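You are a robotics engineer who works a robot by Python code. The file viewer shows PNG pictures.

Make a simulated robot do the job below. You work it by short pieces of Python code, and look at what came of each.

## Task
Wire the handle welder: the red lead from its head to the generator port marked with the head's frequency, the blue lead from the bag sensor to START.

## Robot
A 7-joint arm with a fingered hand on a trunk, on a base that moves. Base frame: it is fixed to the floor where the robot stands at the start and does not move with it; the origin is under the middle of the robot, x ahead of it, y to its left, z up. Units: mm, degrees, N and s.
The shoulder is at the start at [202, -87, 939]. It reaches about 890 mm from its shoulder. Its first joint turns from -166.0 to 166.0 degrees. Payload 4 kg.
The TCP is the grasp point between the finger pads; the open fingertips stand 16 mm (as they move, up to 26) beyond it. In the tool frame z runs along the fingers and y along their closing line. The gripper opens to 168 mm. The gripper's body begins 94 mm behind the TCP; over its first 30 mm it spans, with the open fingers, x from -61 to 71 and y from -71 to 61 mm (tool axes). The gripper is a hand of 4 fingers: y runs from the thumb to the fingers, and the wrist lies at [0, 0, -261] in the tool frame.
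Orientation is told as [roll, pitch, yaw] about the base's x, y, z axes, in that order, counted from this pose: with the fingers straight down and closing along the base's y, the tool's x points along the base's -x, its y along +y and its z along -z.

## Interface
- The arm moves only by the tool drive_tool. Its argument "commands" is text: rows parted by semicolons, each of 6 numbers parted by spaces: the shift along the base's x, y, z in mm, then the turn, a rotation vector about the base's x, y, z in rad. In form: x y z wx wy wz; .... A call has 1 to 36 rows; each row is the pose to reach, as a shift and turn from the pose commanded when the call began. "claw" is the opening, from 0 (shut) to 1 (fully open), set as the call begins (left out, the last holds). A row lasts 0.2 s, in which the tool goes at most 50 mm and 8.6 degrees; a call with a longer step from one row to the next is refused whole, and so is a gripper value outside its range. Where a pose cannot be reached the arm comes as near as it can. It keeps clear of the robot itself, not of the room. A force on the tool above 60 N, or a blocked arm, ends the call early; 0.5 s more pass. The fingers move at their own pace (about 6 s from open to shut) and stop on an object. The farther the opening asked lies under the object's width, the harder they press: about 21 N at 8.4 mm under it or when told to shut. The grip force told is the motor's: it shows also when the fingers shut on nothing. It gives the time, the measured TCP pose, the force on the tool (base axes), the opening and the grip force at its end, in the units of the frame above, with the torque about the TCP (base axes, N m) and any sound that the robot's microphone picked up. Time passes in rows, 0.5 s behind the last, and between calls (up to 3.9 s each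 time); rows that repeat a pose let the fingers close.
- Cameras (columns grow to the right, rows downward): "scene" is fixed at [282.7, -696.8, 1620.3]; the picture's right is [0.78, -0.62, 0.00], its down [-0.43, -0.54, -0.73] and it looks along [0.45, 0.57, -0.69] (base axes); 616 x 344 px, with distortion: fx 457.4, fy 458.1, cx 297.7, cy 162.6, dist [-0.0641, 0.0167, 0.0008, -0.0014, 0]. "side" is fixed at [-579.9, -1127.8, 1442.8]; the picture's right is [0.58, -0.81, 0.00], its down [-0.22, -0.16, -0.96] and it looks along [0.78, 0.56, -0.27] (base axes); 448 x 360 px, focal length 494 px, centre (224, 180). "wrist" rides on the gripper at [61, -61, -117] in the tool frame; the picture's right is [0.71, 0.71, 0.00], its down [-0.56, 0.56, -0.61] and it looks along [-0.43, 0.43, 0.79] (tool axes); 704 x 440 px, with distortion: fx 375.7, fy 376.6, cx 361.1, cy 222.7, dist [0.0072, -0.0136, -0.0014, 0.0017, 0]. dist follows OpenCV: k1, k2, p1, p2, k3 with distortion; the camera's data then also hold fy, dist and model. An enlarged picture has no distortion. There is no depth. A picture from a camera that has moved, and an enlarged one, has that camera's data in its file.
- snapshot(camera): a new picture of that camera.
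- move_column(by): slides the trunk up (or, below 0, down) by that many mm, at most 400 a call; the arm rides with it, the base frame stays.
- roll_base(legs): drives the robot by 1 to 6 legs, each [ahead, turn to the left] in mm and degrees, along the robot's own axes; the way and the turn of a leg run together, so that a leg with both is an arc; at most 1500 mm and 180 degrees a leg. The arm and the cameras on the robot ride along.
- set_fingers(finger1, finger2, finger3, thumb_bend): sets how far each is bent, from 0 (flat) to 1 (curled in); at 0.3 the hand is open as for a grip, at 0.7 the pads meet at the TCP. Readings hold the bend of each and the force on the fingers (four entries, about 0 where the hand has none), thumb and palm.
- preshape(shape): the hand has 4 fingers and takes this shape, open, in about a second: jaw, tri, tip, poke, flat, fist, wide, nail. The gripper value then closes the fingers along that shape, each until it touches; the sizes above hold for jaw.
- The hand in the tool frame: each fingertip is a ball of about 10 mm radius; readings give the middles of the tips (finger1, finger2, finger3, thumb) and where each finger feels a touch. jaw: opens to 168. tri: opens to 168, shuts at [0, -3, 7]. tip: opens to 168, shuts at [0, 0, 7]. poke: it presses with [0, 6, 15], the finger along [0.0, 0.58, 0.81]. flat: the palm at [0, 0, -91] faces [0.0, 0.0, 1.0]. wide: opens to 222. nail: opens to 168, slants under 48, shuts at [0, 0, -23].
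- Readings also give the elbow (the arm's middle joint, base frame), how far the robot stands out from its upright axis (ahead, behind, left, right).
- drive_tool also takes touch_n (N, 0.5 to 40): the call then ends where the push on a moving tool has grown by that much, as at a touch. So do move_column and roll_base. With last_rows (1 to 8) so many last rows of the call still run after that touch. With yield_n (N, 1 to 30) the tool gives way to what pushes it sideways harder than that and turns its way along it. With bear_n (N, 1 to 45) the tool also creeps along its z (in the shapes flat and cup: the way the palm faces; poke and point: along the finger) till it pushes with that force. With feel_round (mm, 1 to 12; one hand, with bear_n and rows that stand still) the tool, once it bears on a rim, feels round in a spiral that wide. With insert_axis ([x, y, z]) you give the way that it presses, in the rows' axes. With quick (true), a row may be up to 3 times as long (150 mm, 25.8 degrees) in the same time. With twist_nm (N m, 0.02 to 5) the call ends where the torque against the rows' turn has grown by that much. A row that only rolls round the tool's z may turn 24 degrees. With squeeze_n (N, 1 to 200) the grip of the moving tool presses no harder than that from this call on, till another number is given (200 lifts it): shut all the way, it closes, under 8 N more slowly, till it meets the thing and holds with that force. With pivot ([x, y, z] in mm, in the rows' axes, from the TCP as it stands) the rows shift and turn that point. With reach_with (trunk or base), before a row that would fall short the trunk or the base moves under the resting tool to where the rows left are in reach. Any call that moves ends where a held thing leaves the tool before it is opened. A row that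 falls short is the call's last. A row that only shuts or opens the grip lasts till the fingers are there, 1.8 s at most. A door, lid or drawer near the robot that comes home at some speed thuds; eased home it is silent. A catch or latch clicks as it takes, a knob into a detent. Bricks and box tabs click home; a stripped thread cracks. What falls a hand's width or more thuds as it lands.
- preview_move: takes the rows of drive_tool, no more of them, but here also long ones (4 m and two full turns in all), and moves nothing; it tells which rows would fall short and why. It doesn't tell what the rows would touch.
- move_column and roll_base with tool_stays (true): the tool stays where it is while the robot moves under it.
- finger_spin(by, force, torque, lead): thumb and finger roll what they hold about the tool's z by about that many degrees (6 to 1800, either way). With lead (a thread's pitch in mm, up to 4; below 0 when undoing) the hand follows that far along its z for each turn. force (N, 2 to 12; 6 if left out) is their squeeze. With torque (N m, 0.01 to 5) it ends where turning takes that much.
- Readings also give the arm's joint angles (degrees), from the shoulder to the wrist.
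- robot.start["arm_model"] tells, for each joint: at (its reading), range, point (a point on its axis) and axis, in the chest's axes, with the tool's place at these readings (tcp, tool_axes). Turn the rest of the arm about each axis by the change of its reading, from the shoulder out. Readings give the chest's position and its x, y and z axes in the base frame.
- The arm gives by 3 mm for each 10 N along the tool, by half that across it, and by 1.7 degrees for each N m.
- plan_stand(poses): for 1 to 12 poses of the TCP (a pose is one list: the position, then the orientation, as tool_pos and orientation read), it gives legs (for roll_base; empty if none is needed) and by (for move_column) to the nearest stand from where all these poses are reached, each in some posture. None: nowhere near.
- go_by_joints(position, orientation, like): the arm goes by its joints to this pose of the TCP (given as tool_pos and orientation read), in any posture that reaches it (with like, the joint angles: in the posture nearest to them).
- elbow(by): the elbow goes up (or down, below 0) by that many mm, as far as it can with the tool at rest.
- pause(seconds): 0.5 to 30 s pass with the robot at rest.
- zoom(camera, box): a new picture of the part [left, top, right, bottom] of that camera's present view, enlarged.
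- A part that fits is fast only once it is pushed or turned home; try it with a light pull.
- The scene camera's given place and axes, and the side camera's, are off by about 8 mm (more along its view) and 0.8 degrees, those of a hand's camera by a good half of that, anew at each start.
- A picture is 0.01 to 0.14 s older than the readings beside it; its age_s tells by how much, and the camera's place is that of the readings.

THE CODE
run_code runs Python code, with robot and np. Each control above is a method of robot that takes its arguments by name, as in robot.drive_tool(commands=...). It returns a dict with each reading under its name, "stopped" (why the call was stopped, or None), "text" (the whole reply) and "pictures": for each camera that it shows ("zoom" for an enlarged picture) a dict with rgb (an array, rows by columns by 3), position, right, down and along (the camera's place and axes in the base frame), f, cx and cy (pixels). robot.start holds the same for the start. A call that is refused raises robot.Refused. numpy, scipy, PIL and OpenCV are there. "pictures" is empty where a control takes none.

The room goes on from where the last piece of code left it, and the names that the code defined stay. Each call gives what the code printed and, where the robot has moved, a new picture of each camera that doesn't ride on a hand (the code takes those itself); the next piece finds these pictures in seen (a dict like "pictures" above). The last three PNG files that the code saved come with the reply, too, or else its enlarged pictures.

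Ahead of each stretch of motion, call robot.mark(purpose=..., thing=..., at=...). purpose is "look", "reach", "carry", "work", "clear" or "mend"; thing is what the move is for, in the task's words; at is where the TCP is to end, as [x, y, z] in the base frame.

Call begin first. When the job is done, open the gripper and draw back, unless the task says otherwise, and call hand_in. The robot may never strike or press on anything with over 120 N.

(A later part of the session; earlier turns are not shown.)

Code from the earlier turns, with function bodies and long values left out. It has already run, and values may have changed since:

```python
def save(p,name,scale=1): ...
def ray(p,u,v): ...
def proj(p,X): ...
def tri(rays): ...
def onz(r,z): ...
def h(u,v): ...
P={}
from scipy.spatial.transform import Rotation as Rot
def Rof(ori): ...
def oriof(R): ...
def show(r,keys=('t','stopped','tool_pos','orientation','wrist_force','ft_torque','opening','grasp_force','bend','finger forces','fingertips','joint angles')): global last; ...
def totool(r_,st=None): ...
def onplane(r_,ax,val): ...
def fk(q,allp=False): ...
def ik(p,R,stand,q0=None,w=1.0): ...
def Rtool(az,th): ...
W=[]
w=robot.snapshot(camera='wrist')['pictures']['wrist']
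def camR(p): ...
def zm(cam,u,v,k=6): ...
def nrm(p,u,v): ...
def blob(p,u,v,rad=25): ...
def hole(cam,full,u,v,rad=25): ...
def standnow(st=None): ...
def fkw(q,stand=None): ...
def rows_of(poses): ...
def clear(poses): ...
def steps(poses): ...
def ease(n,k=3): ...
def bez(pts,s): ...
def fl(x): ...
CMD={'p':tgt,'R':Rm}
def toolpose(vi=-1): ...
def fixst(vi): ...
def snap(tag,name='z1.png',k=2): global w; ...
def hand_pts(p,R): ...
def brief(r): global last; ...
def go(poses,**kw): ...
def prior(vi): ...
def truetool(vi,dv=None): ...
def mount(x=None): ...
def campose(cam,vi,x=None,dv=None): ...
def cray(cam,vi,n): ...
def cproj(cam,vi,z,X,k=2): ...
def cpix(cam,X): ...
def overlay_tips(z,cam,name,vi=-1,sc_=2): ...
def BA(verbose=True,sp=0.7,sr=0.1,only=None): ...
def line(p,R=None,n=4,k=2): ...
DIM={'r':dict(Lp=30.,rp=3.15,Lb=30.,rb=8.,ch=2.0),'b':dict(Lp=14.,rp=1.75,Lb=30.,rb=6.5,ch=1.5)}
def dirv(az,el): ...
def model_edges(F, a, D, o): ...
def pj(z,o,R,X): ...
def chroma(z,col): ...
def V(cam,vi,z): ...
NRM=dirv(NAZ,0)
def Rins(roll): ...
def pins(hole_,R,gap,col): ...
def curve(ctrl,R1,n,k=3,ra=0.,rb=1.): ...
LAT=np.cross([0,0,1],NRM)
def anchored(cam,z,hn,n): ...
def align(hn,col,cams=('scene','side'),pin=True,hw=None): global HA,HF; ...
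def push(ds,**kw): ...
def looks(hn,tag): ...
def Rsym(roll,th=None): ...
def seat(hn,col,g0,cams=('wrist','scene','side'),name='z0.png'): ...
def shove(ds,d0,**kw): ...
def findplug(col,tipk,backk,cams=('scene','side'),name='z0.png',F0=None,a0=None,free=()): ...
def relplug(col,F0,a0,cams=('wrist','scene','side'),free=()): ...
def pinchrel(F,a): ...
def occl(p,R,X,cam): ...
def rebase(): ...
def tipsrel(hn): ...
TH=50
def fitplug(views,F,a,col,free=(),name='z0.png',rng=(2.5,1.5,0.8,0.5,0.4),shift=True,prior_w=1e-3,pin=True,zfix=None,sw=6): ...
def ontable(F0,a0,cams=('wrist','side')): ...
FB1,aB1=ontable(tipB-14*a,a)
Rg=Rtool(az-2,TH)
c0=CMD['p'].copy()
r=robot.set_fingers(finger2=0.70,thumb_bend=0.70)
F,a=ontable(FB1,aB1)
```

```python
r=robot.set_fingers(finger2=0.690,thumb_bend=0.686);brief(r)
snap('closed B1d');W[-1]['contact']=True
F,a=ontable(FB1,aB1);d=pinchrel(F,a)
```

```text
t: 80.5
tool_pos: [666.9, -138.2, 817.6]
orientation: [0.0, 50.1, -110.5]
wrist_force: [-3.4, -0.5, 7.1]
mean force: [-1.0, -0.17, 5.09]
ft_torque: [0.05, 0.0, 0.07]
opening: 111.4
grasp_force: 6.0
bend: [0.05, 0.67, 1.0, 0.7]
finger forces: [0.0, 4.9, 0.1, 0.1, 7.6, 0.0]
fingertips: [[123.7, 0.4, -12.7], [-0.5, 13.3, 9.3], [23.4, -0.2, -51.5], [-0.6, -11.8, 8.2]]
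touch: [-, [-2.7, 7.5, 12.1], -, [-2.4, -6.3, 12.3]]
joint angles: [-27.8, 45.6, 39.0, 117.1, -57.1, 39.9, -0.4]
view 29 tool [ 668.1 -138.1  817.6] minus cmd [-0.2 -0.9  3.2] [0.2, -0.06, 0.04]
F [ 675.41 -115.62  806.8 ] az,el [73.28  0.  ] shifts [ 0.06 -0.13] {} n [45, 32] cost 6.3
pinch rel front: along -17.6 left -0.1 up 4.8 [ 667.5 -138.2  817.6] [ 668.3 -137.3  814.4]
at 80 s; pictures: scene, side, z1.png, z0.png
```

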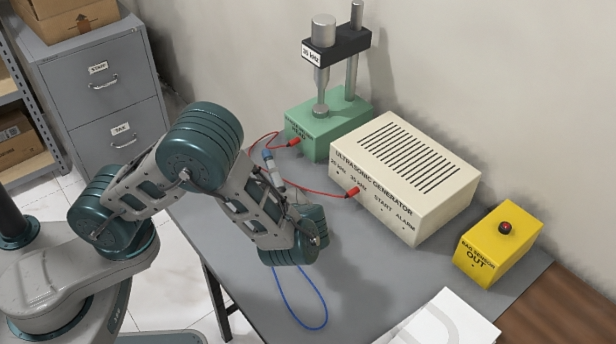

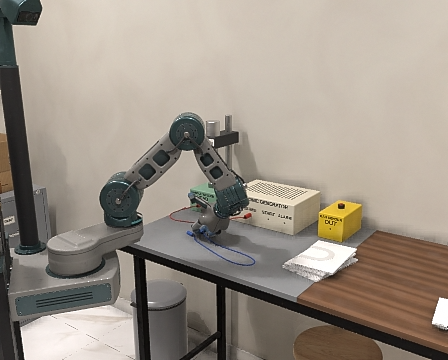

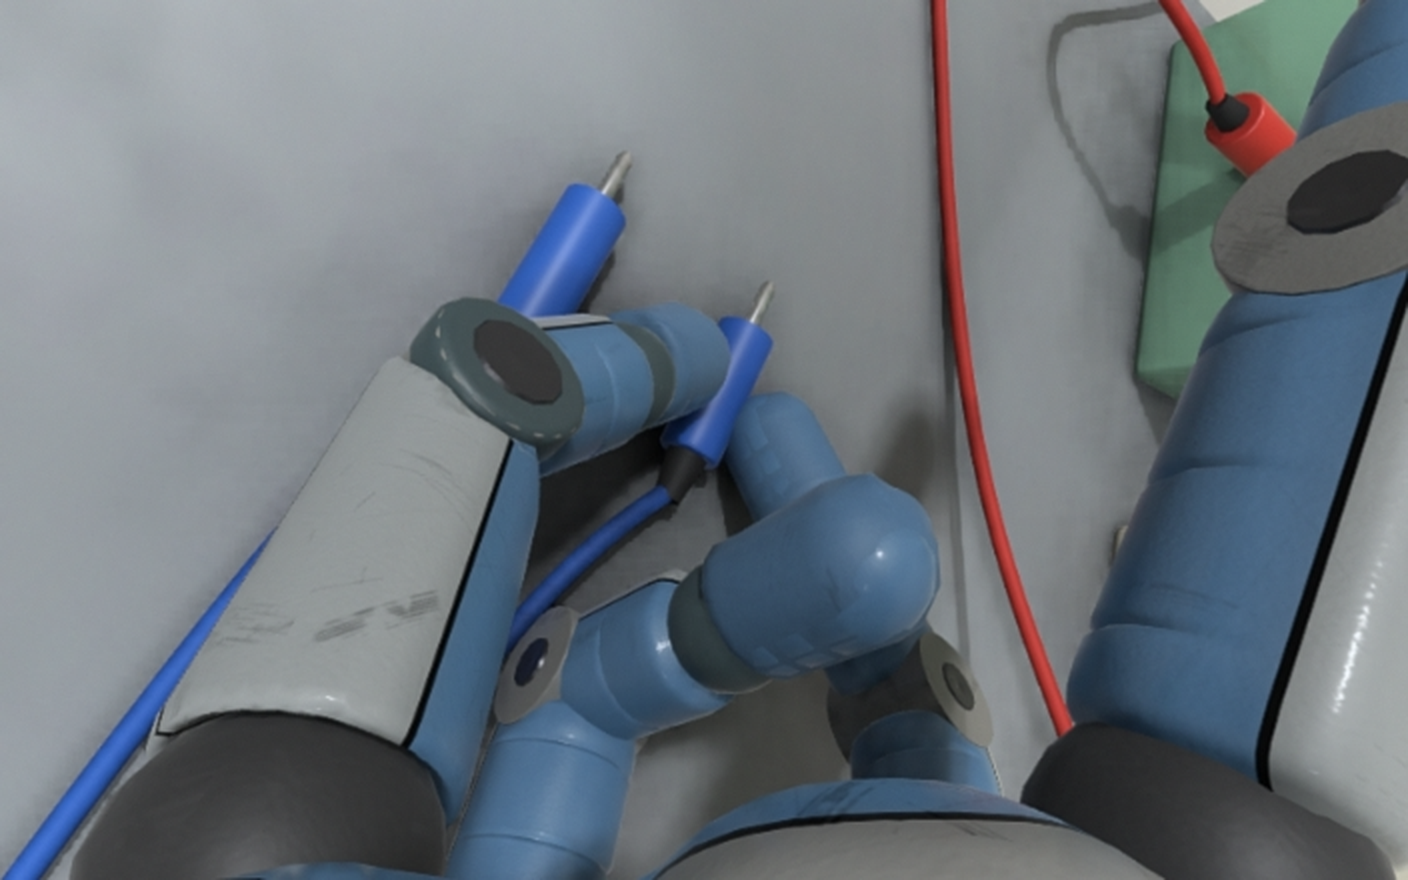

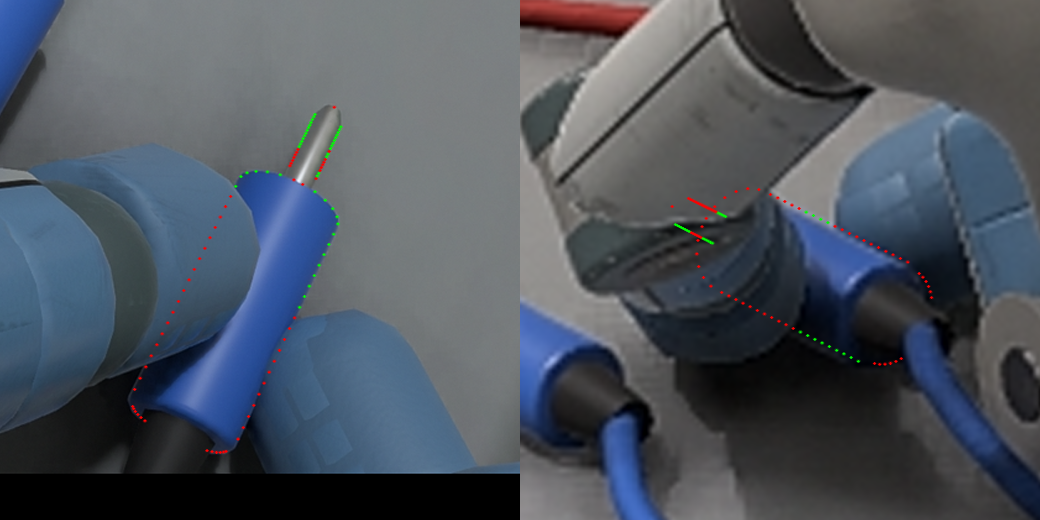

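```python
c0=CMD['p'].copy()
r=go([(c0+[0,0,-d],Rg) for d in(1.2,2.2,2.2)])
snap('closed B1e');W[-1]['contact']=True
F,a=ontable(FB1,aB1);d=pinchrel(F,a)
```

```text
t: 81.9
tool_pos: [668.6, -137.3, 817.0]
orientation: [0.6, 50.5, -110.1]
wrist_force: [-2.9, -1.4, 5.5]
ft_torque: [0.06, 0.06, 0.05]
opening: 111.5
grasp_force: 5.0
bend: [0.05, 0.69, 1.0, 0.69]
finger forces: [0.0, 2.7, 0.1, 0.0, 7.6, 0.0]
fingertips: [[123.7, 0.4, -12.7], [-0.7, 11.5, 6.8], [23.4, -0.2, -51.5], [-0.1, -13.5, 8.5]]
touch: [-, [-2.5, 4.9, 8.5], -, [-4.0, -10.8, 14.9]]
joint angles: [-27.8, 45.6, 39.2, 117.1, -57.4, 39.4, -0.7]
joints allow a turn about the tool's z of: [170.0, -170.0]
stopped in row 3: the held thing left the tool; the commanded pose is now the measured one
STOPPED stopped in row 3: the held thing left the tool; the commanded pose is now the measured one
view 30 tool [ 669.5 -137.7  818. ] minus cmd [ 0.9 -0.4  1. ] [-0.1, -0.03, 0.11]
F [ 676.85 -115.42  806.8 ] az,el [68.93  0.  ] shifts [ 0.08 -0.17] {} n [62, 31] cost 8.5
pinch rel front: along -17.8 left 0.4 up 5.5 [ 669.1 -137.5  817.5] [ 668.6 -137.3  817. ]
at 82 s; pictures: scene, side, z1.png, z0.png
```

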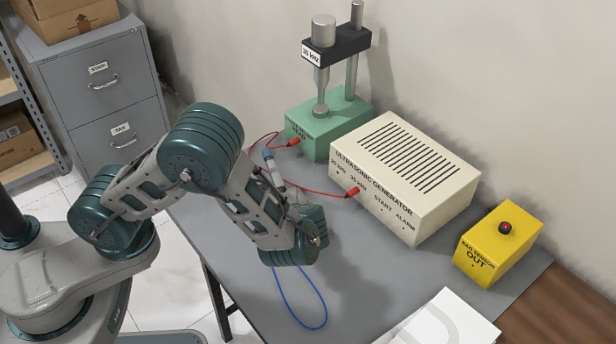

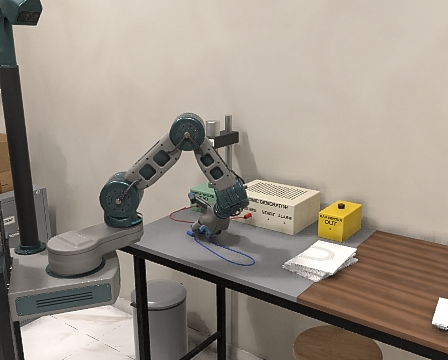

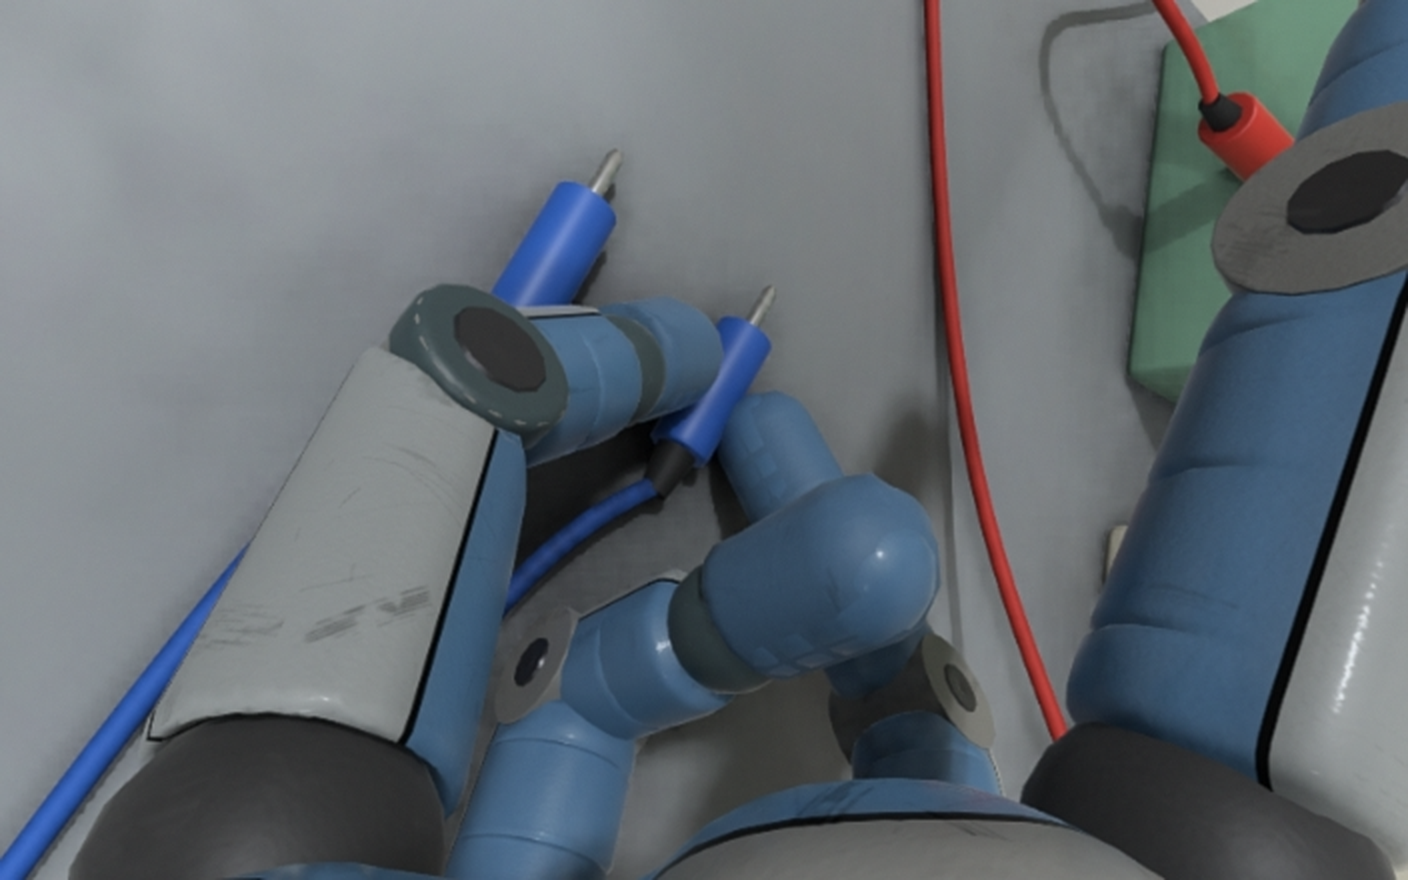

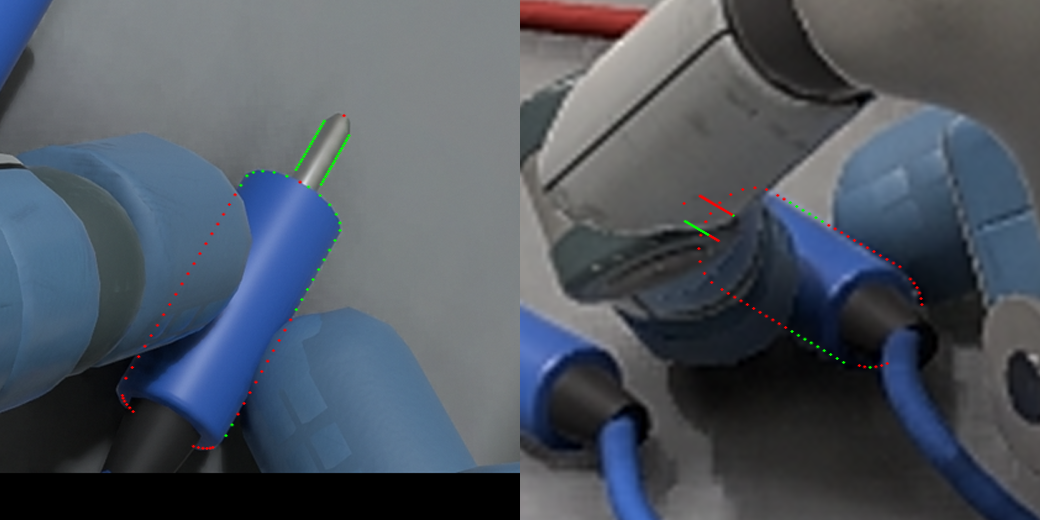

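```python
p,R=truetool(-1);CMD['p']=p.copy();CMD['R']=Rg
c0=CMD['p'].copy()
r=go([(c0+[0,0,d],Rg) for d in(1,2.5,4.5,7)])
snap('lift B1b');W[-1]['contact']=True
F,a=fitplug([V(c,-1,zm(c,*cpix(c,F-a*8),3 if c=='wrist' else 6)) for c in('wrist','side')],F+[0,0,6 if r['grasp_force']>0.5 else 0],a,'b');d=pinchrel(F,a)
```

```text
t: 83.2
tool_pos: [668.6, -137.1, 822.1]
orientation: [0.7, 50.3, -110.1]
wrist_force: [0.0, 0.1, 0.1]
ft_torque: [-0.01, 0.03, -0.03]
opening: 111.6
grasp_force: 2.3
bend: [0.05, 0.71, 1.0, 0.65]
finger forces: [0.0, 2.0, 0.1, 0.0, 2.0, 0.1]
fingertips: [[123.7, 0.4, -12.7], [0.2, 7.1, 4.4], [23.4, -0.2, -51.5], [0.5, -19.9, 5.5]]
touch: [-, [-1.6, -0.6, 6.7], -, [-2.7, -12.3, 7.8]]
joint angles: [-27.8, 45.5, 38.1, 117.3, -57.8, 39.7, 0.3]
joints allow a turn about the tool's z of: [170.0, -170.0]
view 31 tool [ 669.8 -137.2  822.6] minus cmd [ 0.8  0.2 -1.9] [0.16, -0.46, -0.22]
F [ 675.28 -113.43  813.24] az,el [81.2  16.43] shifts [ 0.   -0.01] {} n [34, 22] cost 15.0
pinch rel front: along -16.6 left 7.5 up 6.2 [ 669.2 -137.2  822.3] [ 669.1 -137.5  824.5]
at 83 s; pictures: scene, side, z1.png, z0.png
```

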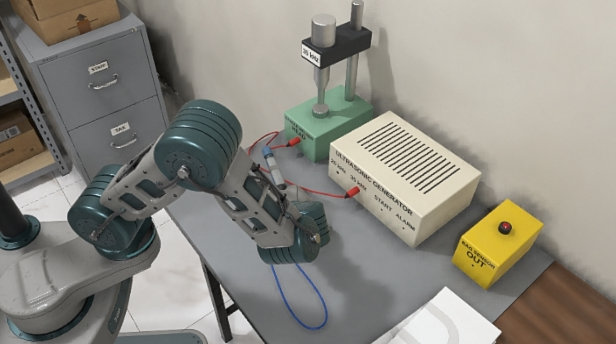

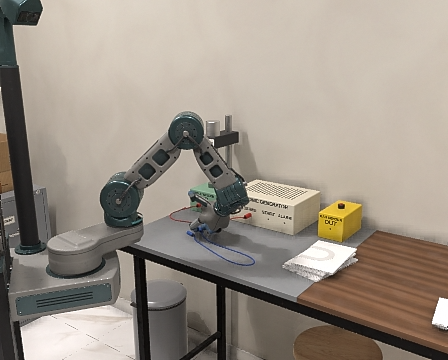

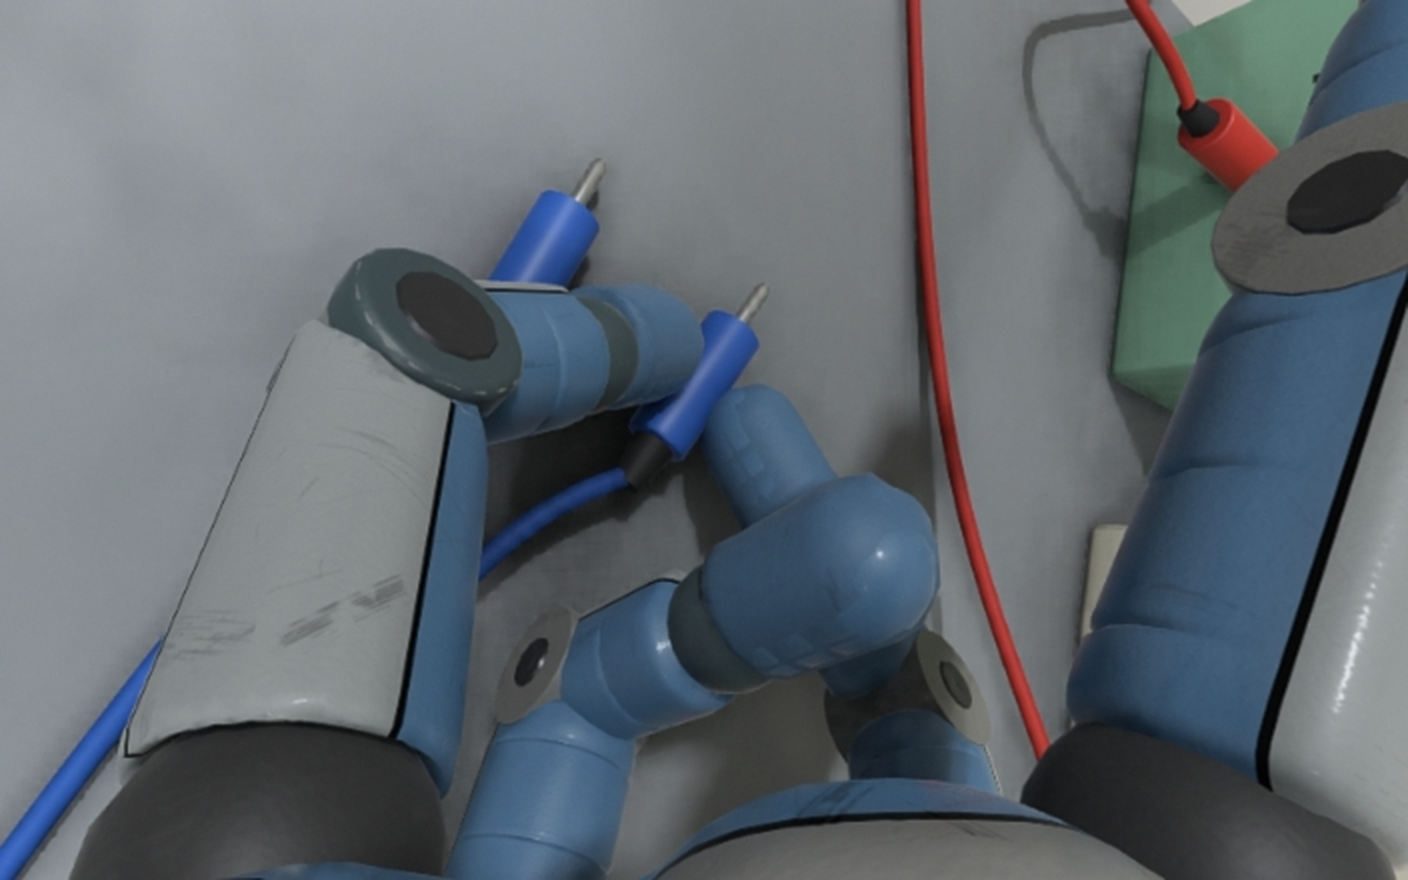

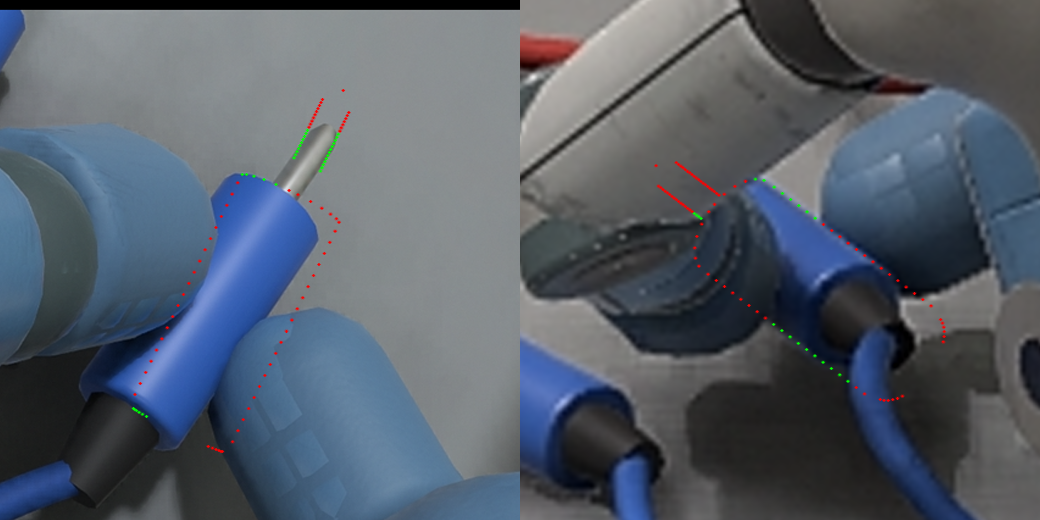

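```python
def guess(tipuv,backuv):
    p,R=truetool(-1);c=p+R@((np.array(last['fingertips'][1])+last['fingertips'][3])/2)
    up=R@np.array([np.sin(np.radians(TH)),0,-np.cos(np.radians(TH))]);c=c-up*5.3;out=[]
    for uv in(tipuv,backuv):
        o,d=cray('wrist',-1,nrm(w,*h(*uv)));out.append(o+d*((c-o)@up)/(d@up))
    a=(out[0]-out[1])/np.linalg.norm(out[0]-out[1]);return out[0]-14*a,a
def held(F,a,cams=('wrist','side')):
    F,a=fitplug([V(c,-1,zm(c,*cpix(c,F-a*8),3 if c=='wrist' else 6)) for c in cams],F,a,'b');d=pinchrel(F,a);return F,a
F,a=held(*guess((767,285),(630,481)))
r=robot.pause(seconds=1.0);brief(r)
snap('lift B1c');W[-1]['contact']=True
```

```text
F [ 672.31 -116.28  814.2 ] az,el [64.1   0.29] shifts [-0.01 -0.01] {} n [69, 30] cost 3.8
pinch rel front: along -16.7 left 0.4 up 5.2 [ 669.2 -137.2  822.3] [ 669.1 -137.5  824.5]
t: 84.2
tool_pos: [668.6, -137.0, 822.1]
orientation: [0.8, 50.3, -110.1]
wrist_force: [0.6, -0.4, 0.0]
mean force: [-0.12, 0.17, -0.41]
ft_torque: [-0.03, -0.02, 0.0]
opening: 111.6
grasp_force: 2.2
bend: [0.05, 0.71, 1.0, 0.65]
finger forces: [0.0, 2.1, 0.0, 0.0, 2.1, 0.0]
fingertips: [[123.7, 0.4, -12.7], [0.2, 7.1, 4.4], [23.4, -0.2, -51.5], [0.5, -19.9, 5.5]]
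touch: [-, [-2.1, -0.6, 6.7], -, [-3.2, -12.3, 7.5]]
joint angles: [-27.8, 45.5, 38.1, 117.3, -57.8, 39.7, 0.3]
view 32 tool [ 669.8 -137.2  822.5] minus cmd [ 0.7  0.3 -2. ] [0.17, -0.49, -0.21]
at 84 s; pictures: scene, side, z0.png, z1.png
```

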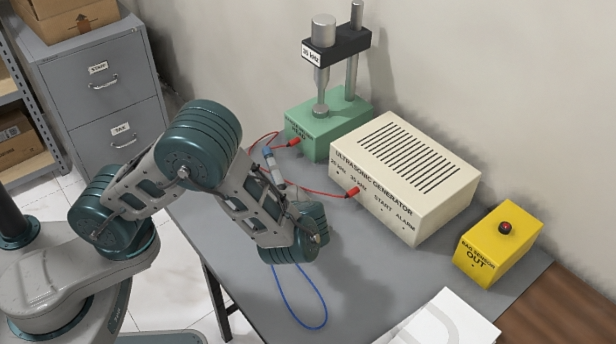

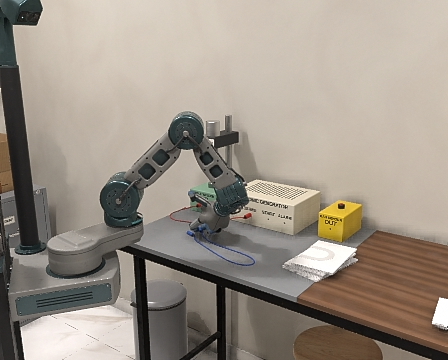

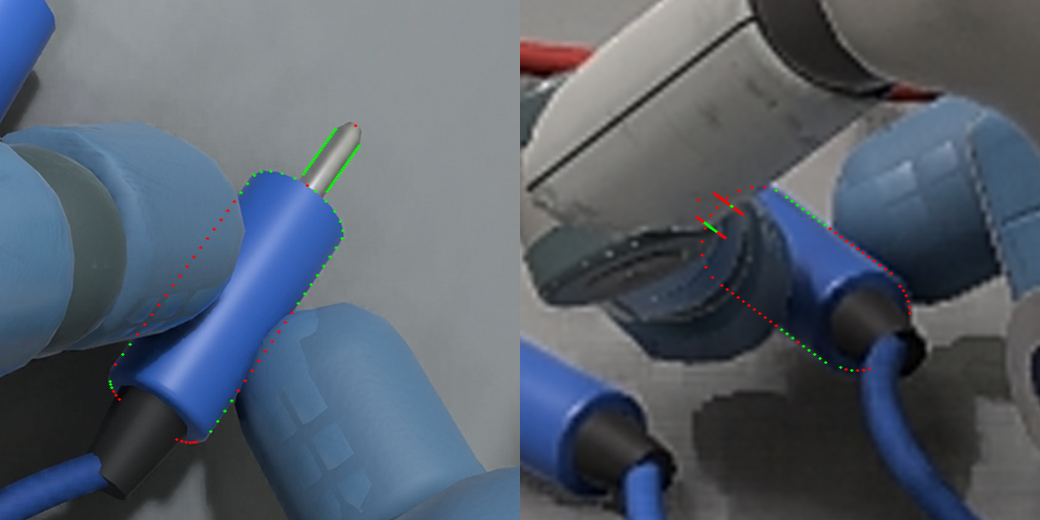

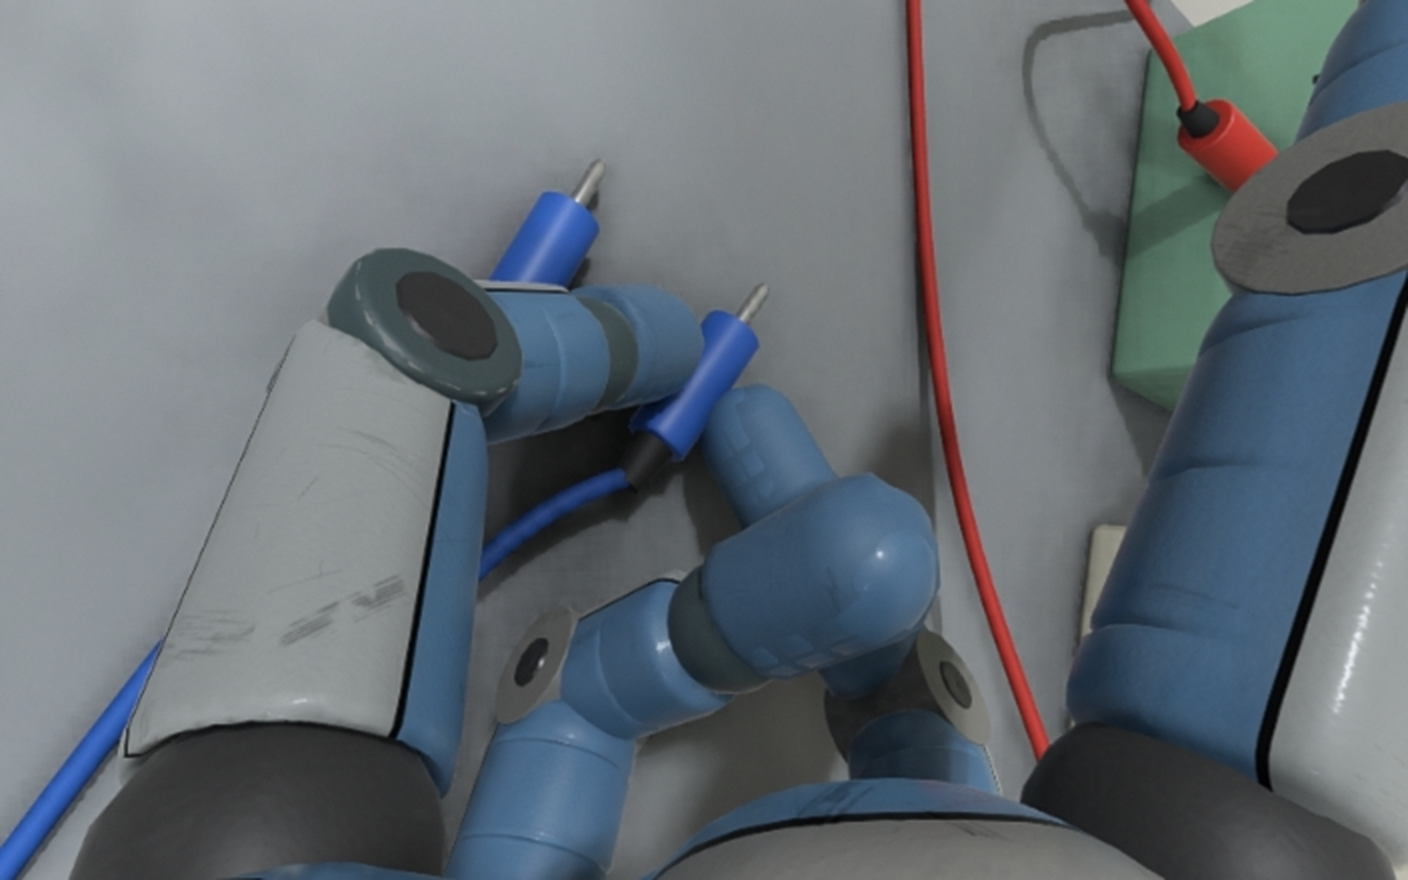

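```python
F,a=held(F,a);p,R=truetool(-1);HF=R.T@(F-p);HA=R.T@a;rebase();print(HF,HA.round(3).tolist())
for roll in(-40,-30,-20,-10,0,10,25):
    Ri=Rins(roll);pp=pins('out',Ri,7,'b');c=clear([(pins('out',Ri,-10,'b'),Ri)]);print(roll,[(occl(pp,Ri,P['out']-NRM*g_,'scene')[0],occl(pp,Ri,P['out']-NRM*g_,'side')[0]) for g_ in(7,21,35,50)],c['sens'],c['paper'],c['gen'],c['btn'])
```

```text
F [ 672.27 -116.24  814.18] az,el [64.02  0.13] shifts [ 0.01 -0.03] {} n [69, 30] cost 2.9
pinch rel front: along -16.7 left 0.4 up 5.2 [ 669.2 -137.1  822.3] [ 669.1 -137.5  824.5]
[ 6.9 -4.5 21. ] [0.637, 0.092, 0.765]
-40 [(3, -7), (-6, 0), (-8, 7), (1, 15)] (6, 4) (17, 7) (21, 3) (44, 0)
-30 [(7, -7), (2, 0), (-5, 7), (-9, 15)] (6, 4) (17, 8) (27, 3) (34, 0)
-20 [(10, -5), (5, 1), (-2, 7), (-10, 15)] (6, 4) (16, 8) (41, 3) (28, 0)
-10 [(9, -2), (0, 2), (-9, 8), (-18, 15)] (6, 4) (14, 8) (56, 7) (29, 0)
0 [(-4, 1), (-6, 3), (-15, 4), (-26, 5)] (6, 4) (12, 8) (62, 7) (30, 0)
10 [(-12, -10), (-13, -9), (-14, -8), (-24, -5)] (6, 4) (10, 8) (68, 7) (29, 0)
25 [(8, -31), (8, -28), (0, -23), (-7, -17)] (6, 4) (7, 8) (80, 7) (34, 0)
at 84 s; pictures: z0.png
```

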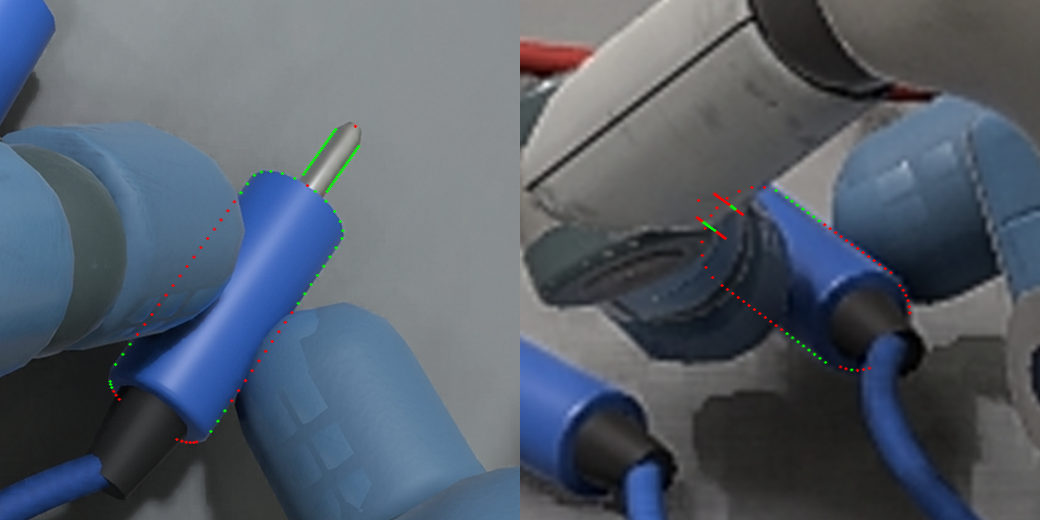

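```python
Ri=Rins(-18);pp=pins('out',Ri,8,'b')
path=curve([CMD['p']+[5,-30,75],[715,-500,885],pp],Ri,28,k=4,ra=0.08)
print(steps(path),clear(path))
pv=robot.preview_move(commands=rows_of(path+[(pp+NRM*22,Ri)]))['text'];print(pv)
if pv.startswith('every'):
    robot.mark(purpose='carry',thing='blue lead plug to the bag sensor',at=fl(pp))
    r=go(path);snap('pre out','z2.png')
    if not r['stopped']: F,a,n=align('out','b')
```

```text
(np.float64(22.409518354923136), np.float64(2.9349004522922995)) {'gen': (48, 0), 'headbase': (129, 0), 'block': (179, 0), 'horn': (178, 0), 'sens': (24, 4), 'btn': (36, 0), 'paper': (10, 5), 'table': (10, 5)}
every row is in reach
fingertips at the last pose, as now bent (base frame): [[911.0, -491.0, 946.0], [844.0, -535.0, 850.0], [816.0, -513.0, 900.0], [843.0, -509.0, 840.0]]
t: 90.3
tool_pos: [818.0, -526.8, 850.3]
orientation: [26.0, 45.5, -156.8]
wrist_force: [0.3, 0.5, -0.6]
ft_torque: [-0.03, 0.0, -0.02]
opening: 111.6
grasp_force: 2.3
bend: [0.05, 0.72, 1.0, 0.65]
finger forces: [0.1, 2.0, 0.1, 0.0, 2.2, 0.1]
fingertips: [[123.7, 0.4, -12.7], [-0.4, 5.9, 3.0], [23.4, -0.2, -51.5], [0.5, -19.9, 5.5]]
touch: [-, [-2.1, -1.0, 6.8], -, [-2.7, -12.5, 8.8]]
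joint angles: [-18.9, 41.7, 48.8, 81.4, -35.1, 8.1, 38.1]
joints allow a turn about the tool's z of: [130.0, -210.0]
view 33 tool [ 819.7 -526.6  851.3] minus cmd [ 1.9 -0.6  1.3] [0.05, -0.01, -0.17]
hole area 1660
wrist hole resid [-0.16, -0.8]
scene hole resid [0.06, -0.02]
side hole resid [-0.03, 0.02]
F [ 838.93 -522.57  841.44] az,el [-1.57  2.57] shifts [ 0. -0. -0. -0.] {} n [61, 42, 14] cost 10.3
tip rel hole: along -7.06 left 0.39 up 1.80  yaw err -0.16 pitch 2.57
in hand [ 7.4 -4.6 20.2] [0.668, 0.107, 0.737] was [ 6.9 -4.5 21. ] [0.637, 0.092, 0.765]
at 90 s; pictures: scene, side, z2.png, z0.png, z1.png
```

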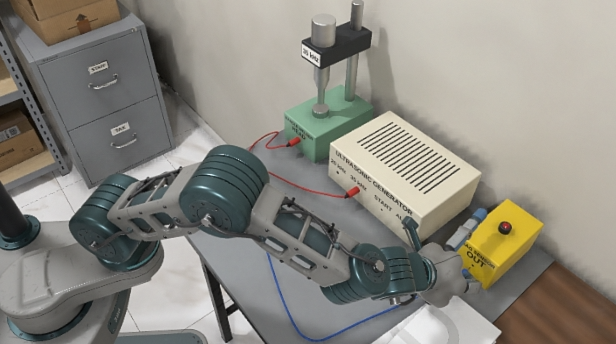

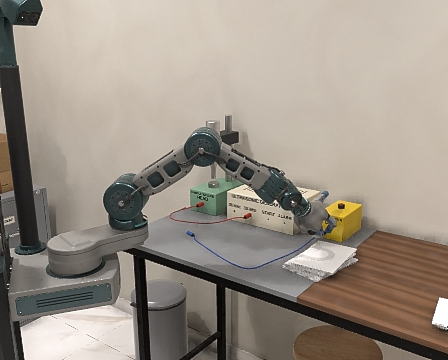

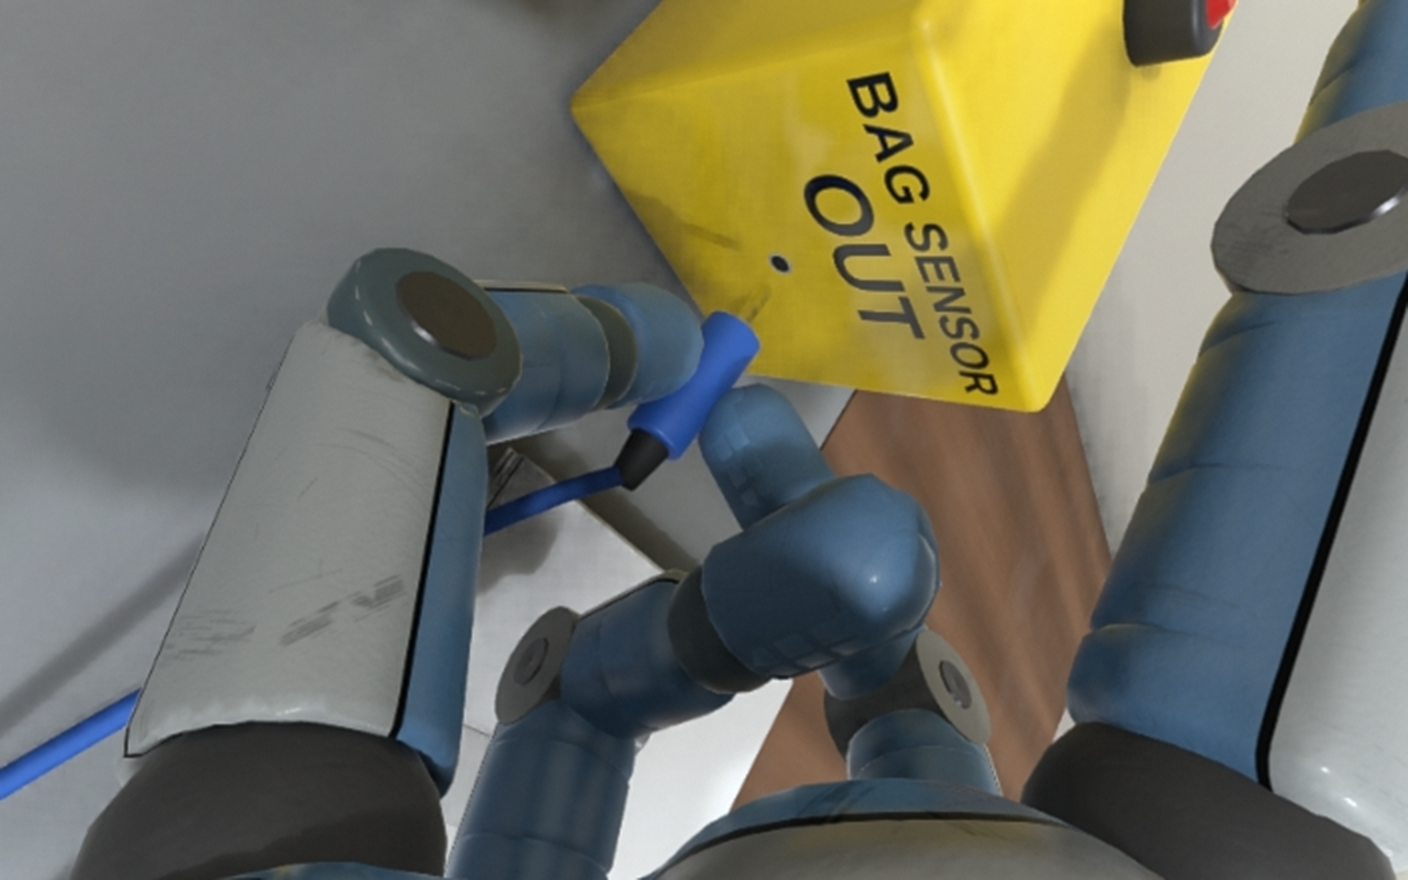

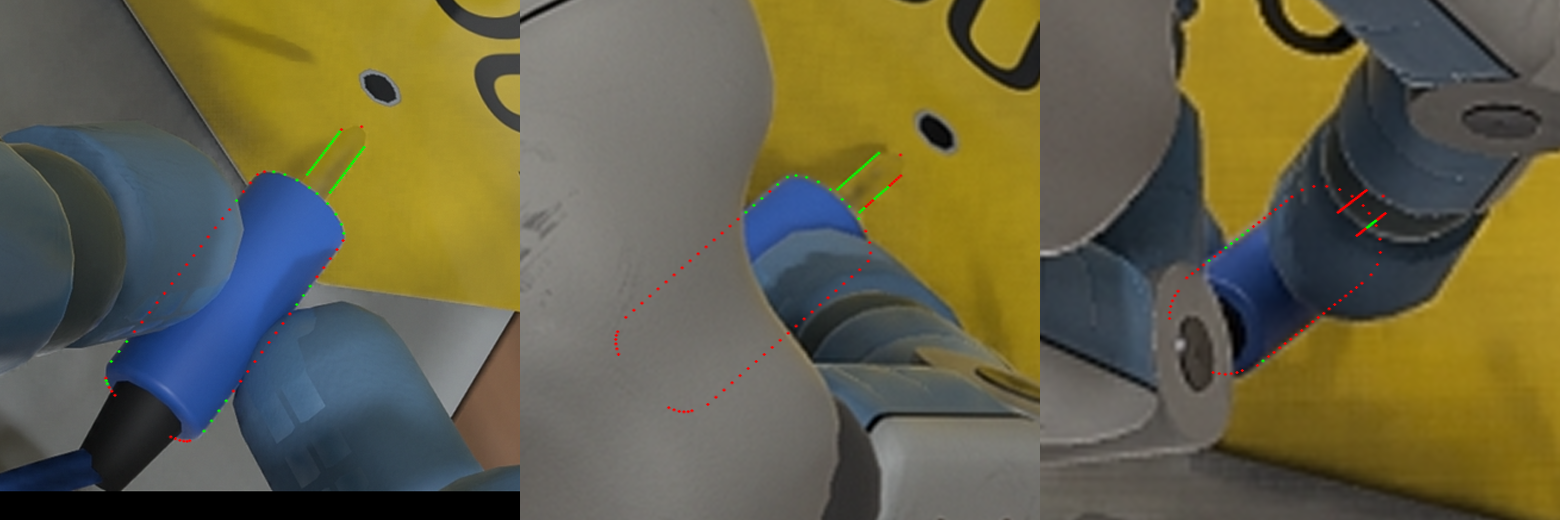

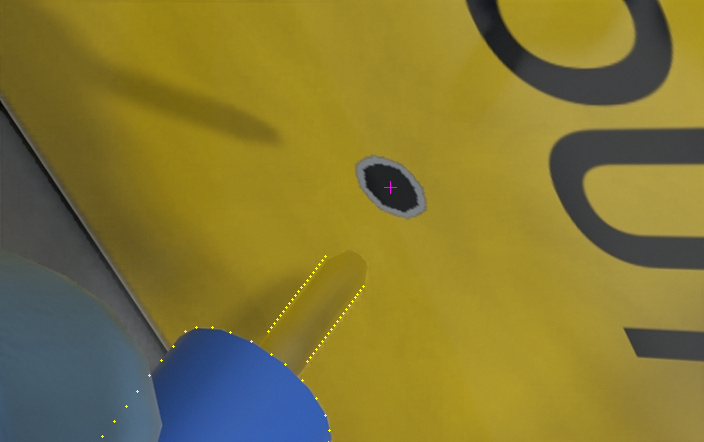

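```python
def correct(hn,F,a,gap,gain=1.0):
    global HF,HA
    p,R=truetool(-1);tip=F+a*DIM['b']['Lp']
    o,Rc=campose('wrist',-1);q=Rc.T@(P[hn]-o);sh=Rc[:,:2]@(q[:2]-n*q[2]);p=p+sh
    HF=R.T@(F-p);HA=R.T@a
    Q=Rot.from_rotvec(np.cross(a,NRM)*gain).as_matrix()
    pn=P[hn]-NRM*gap+Q@(p-tip)
    return CMD['p']+(pn-p),Q@CMD['R']
pn,Rn=correct('out',F,a,2.0,0.85);print(pn-CMD['p'])
r=go(line(pn,Rn,3));snap('near out','z2.png')
F,a,n=align('out','b')
```

```text
[ 5.4 -0.6 -0.5]
t: 91.4
tool_pos: [822.8, -529.3, 849.5]
orientation: [24.8, 43.7, -157.2]
wrist_force: [-0.2, -0.3, 0.4]
ft_torque: [0.02, 0.0, 0.0]
opening: 111.6
grasp_force: 3.0
bend: [0.05, 0.72, 1.0, 0.65]
finger forces: [0.1, 2.1, 0.0, 0.0, 2.2, 0.1]
fingertips: [[123.7, 0.4, -12.7], [-0.4, 5.9, 3.0], [23.4, -0.2, -51.5], [0.5, -19.9, 5.5]]
touch: [-, [-1.5, -1.4, 7.4], -, [-3.2, -13.4, 7.9]]
joint angles: [-18.2, 39.7, 49.4, 78.7, -33.6, 11.1, 39.4]
joints allow a turn about the tool's z of: [130.0, -210.0]
view 34 tool [ 824.  -529.3  850. ] minus cmd [ 0.8 -2.6  0.5] [0.01, -0.17, 0.17]
hole area 1652
wrist hole resid [-0.85, -0.44]
scene hole resid [0.06, -0.02]
side hole resid [-0.03, 0.02]
F [ 843.04 -524.59  838.95] az,el [-1.37  0.35] shifts [-0.  0. -0. -0.] {} n [54, 31, 7] cost 2.9
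tip rel hole: along -2.89 left -1.47 up -1.23  yaw err 0.04 pitch 0.35
in hand [ 7.2 -4.4 20.8] [0.666, 0.108, 0.738] was [ 7.4 -4.6 20.2] [0.668, 0.107, 0.737]
at 91 s; pictures: scene, side, z2.png, z0.png, z1.png
```

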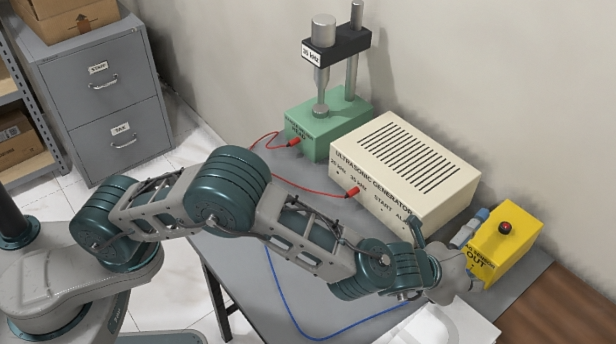

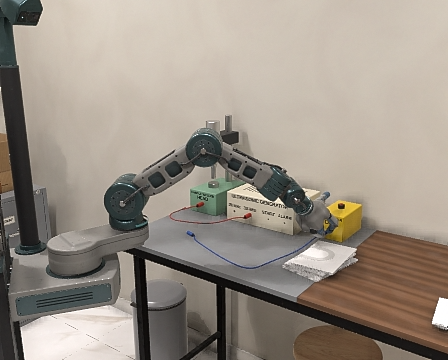

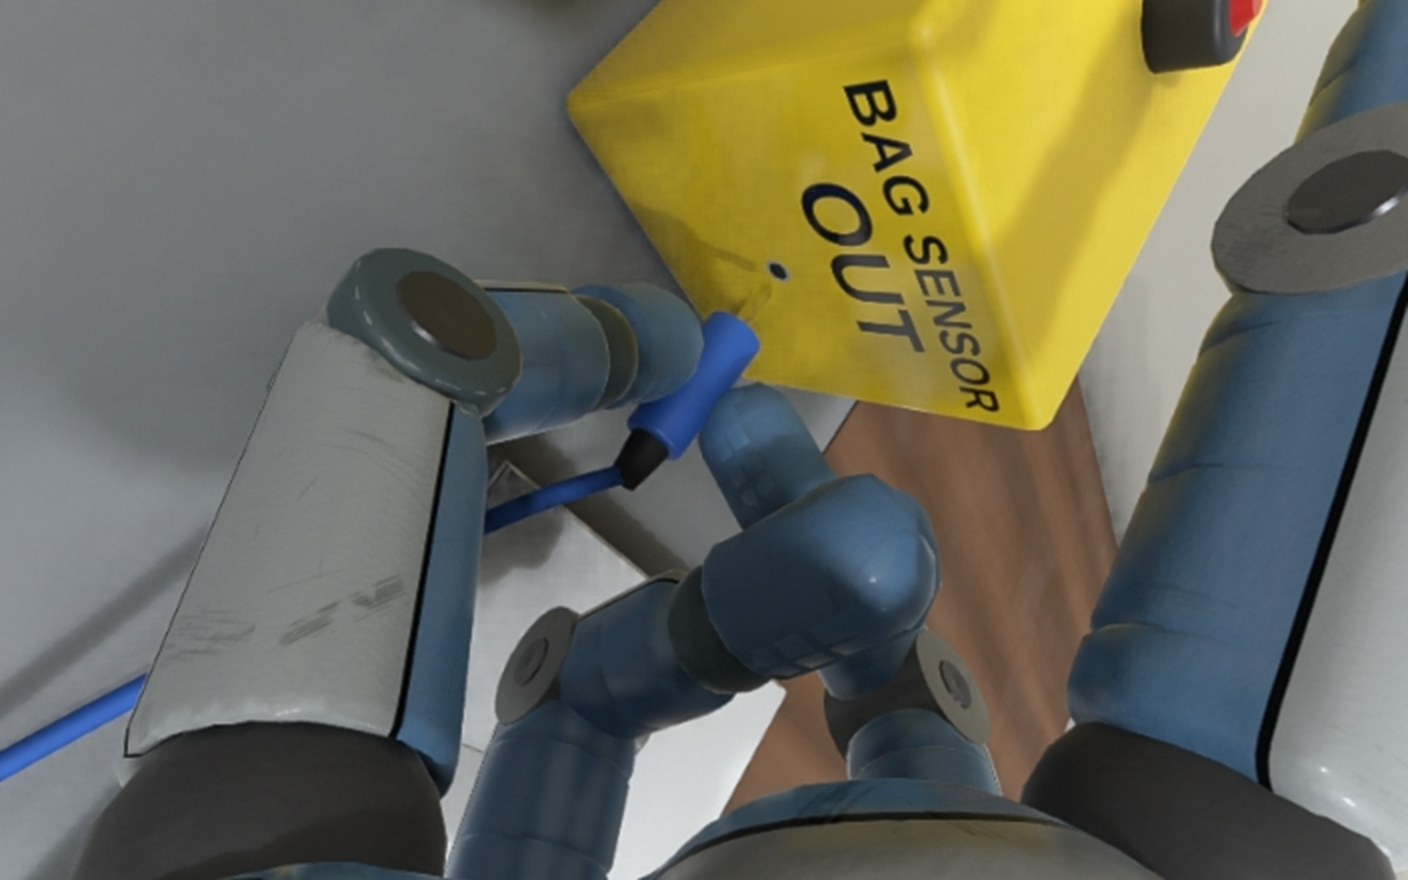

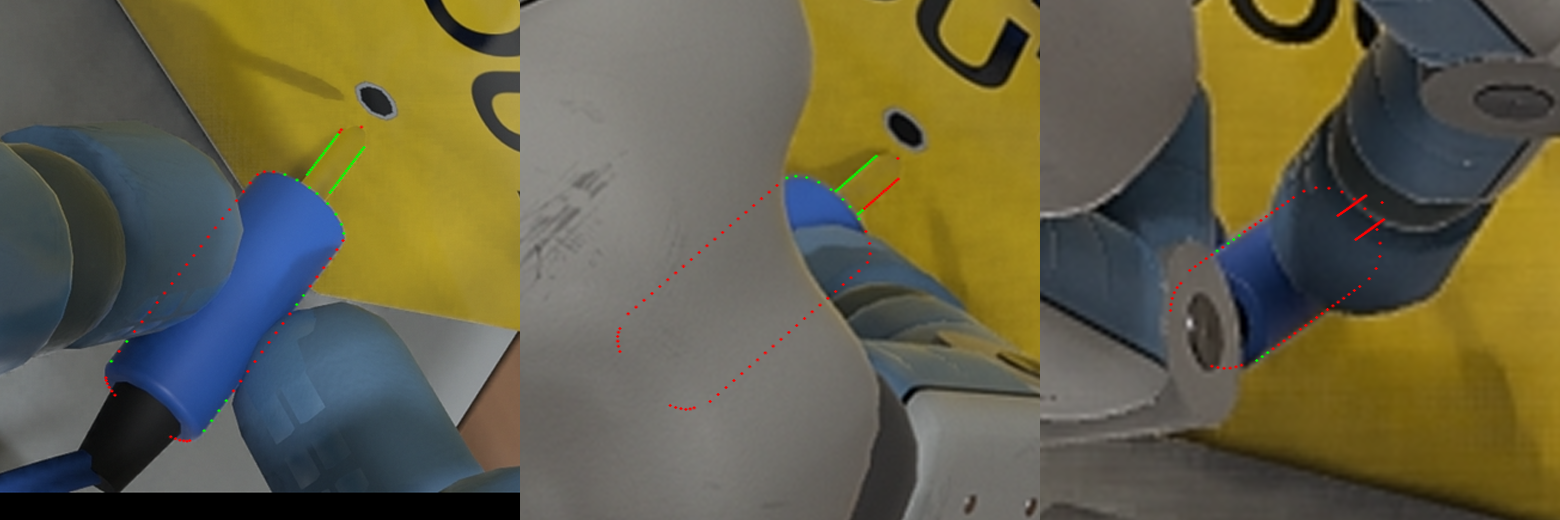

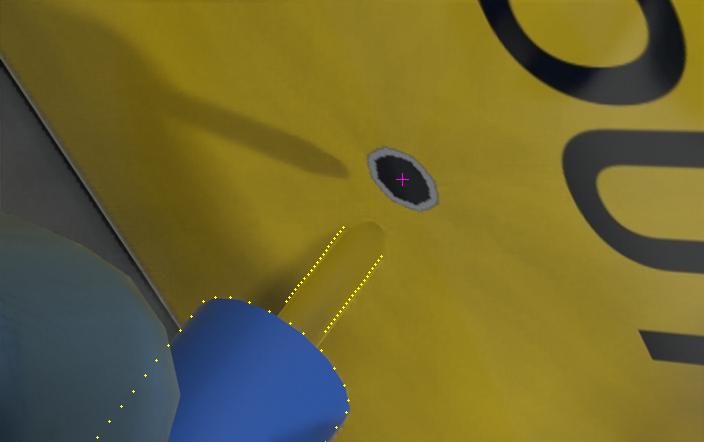

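```python
def onface(hn,vi,nh,dpx):
    o,R=campose('wrist',vi);q=R.T@(P[hn]-o);o=o+R[:,:2]@(q[:2]-nh*q[2]);d=R@np.r_[nh+np.array(dpx)/(375.7*704/117),1];X=o+d*((P[hn]-o)@NRM)/(d@NRM)-P[hn];return np.array([X@LAT,X[2]])
print(onface('out',33,n,(-109,-50)).round(2).tolist(),onface('out',34,n,(-53,-5)).round(2).tolist())
pn=CMD['p']+NRM*1.2+LAT*1.3+[0,0,1.0]
r=go([(pn,CMD['R'])]);snap('near out2','z2.png')
F,a,n=align('out','b')
```

```text
[4.82, -7.85] [0.27, -4.98]
t: 91.8
tool_pos: [826.3, -525.0, 850.7]
orientation: [24.8, 43.7, -157.1]
wrist_force: [-0.5, 0.0, -0.2]
ft_torque: [0.01, 0.03, -0.03]
opening: 111.6
grasp_force: 2.3
bend: [0.05, 0.72, 1.0, 0.65]
finger forces: [0.1, 2.1, 0.0, 0.0, 2.2, 0.1]
fingertips: [[123.7, 0.4, -12.7], [-0.4, 5.9, 3.0], [23.4, -0.2, -51.5], [0.5, -19.9, 5.5]]
touch: [-, [-1.7, -0.9, 6.7], -, [-3.5, -12.5, 7.9]]
joint angles: [-18.5, 39.7, 49.2, 78.9, -33.4, 10.9, 39.6]
joints allow a turn about the tool's z of: [130.0, -210.0]
view 35 tool [ 826.  -525.2  850.9] minus cmd [1.6 0.2 0.4] [0.0, -0.29, 0.12]
hole area 1322
wrist hole resid [-0.79, -0.02]
scene hole resid [0.06, -0.02]
side hole resid [-0.03, 0.02]
F [ 845.12 -521.75  840.05] az,el [-1.18  0.68] shifts [-0.  0. -0. -0.] {} n [53, 28, 5] cost 4.1
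tip rel hole: along -0.87 left 1.46 up -0.05  yaw err 0.23 pitch 0.68
in hand [ 7.2 -4.3 20.9] [0.67, 0.106, 0.735] was [ 7.4 -4.6 20.2] [0.668, 0.107, 0.737]
at 92 s; pictures: scene, side, z2.png, z0.png, z1.png
```

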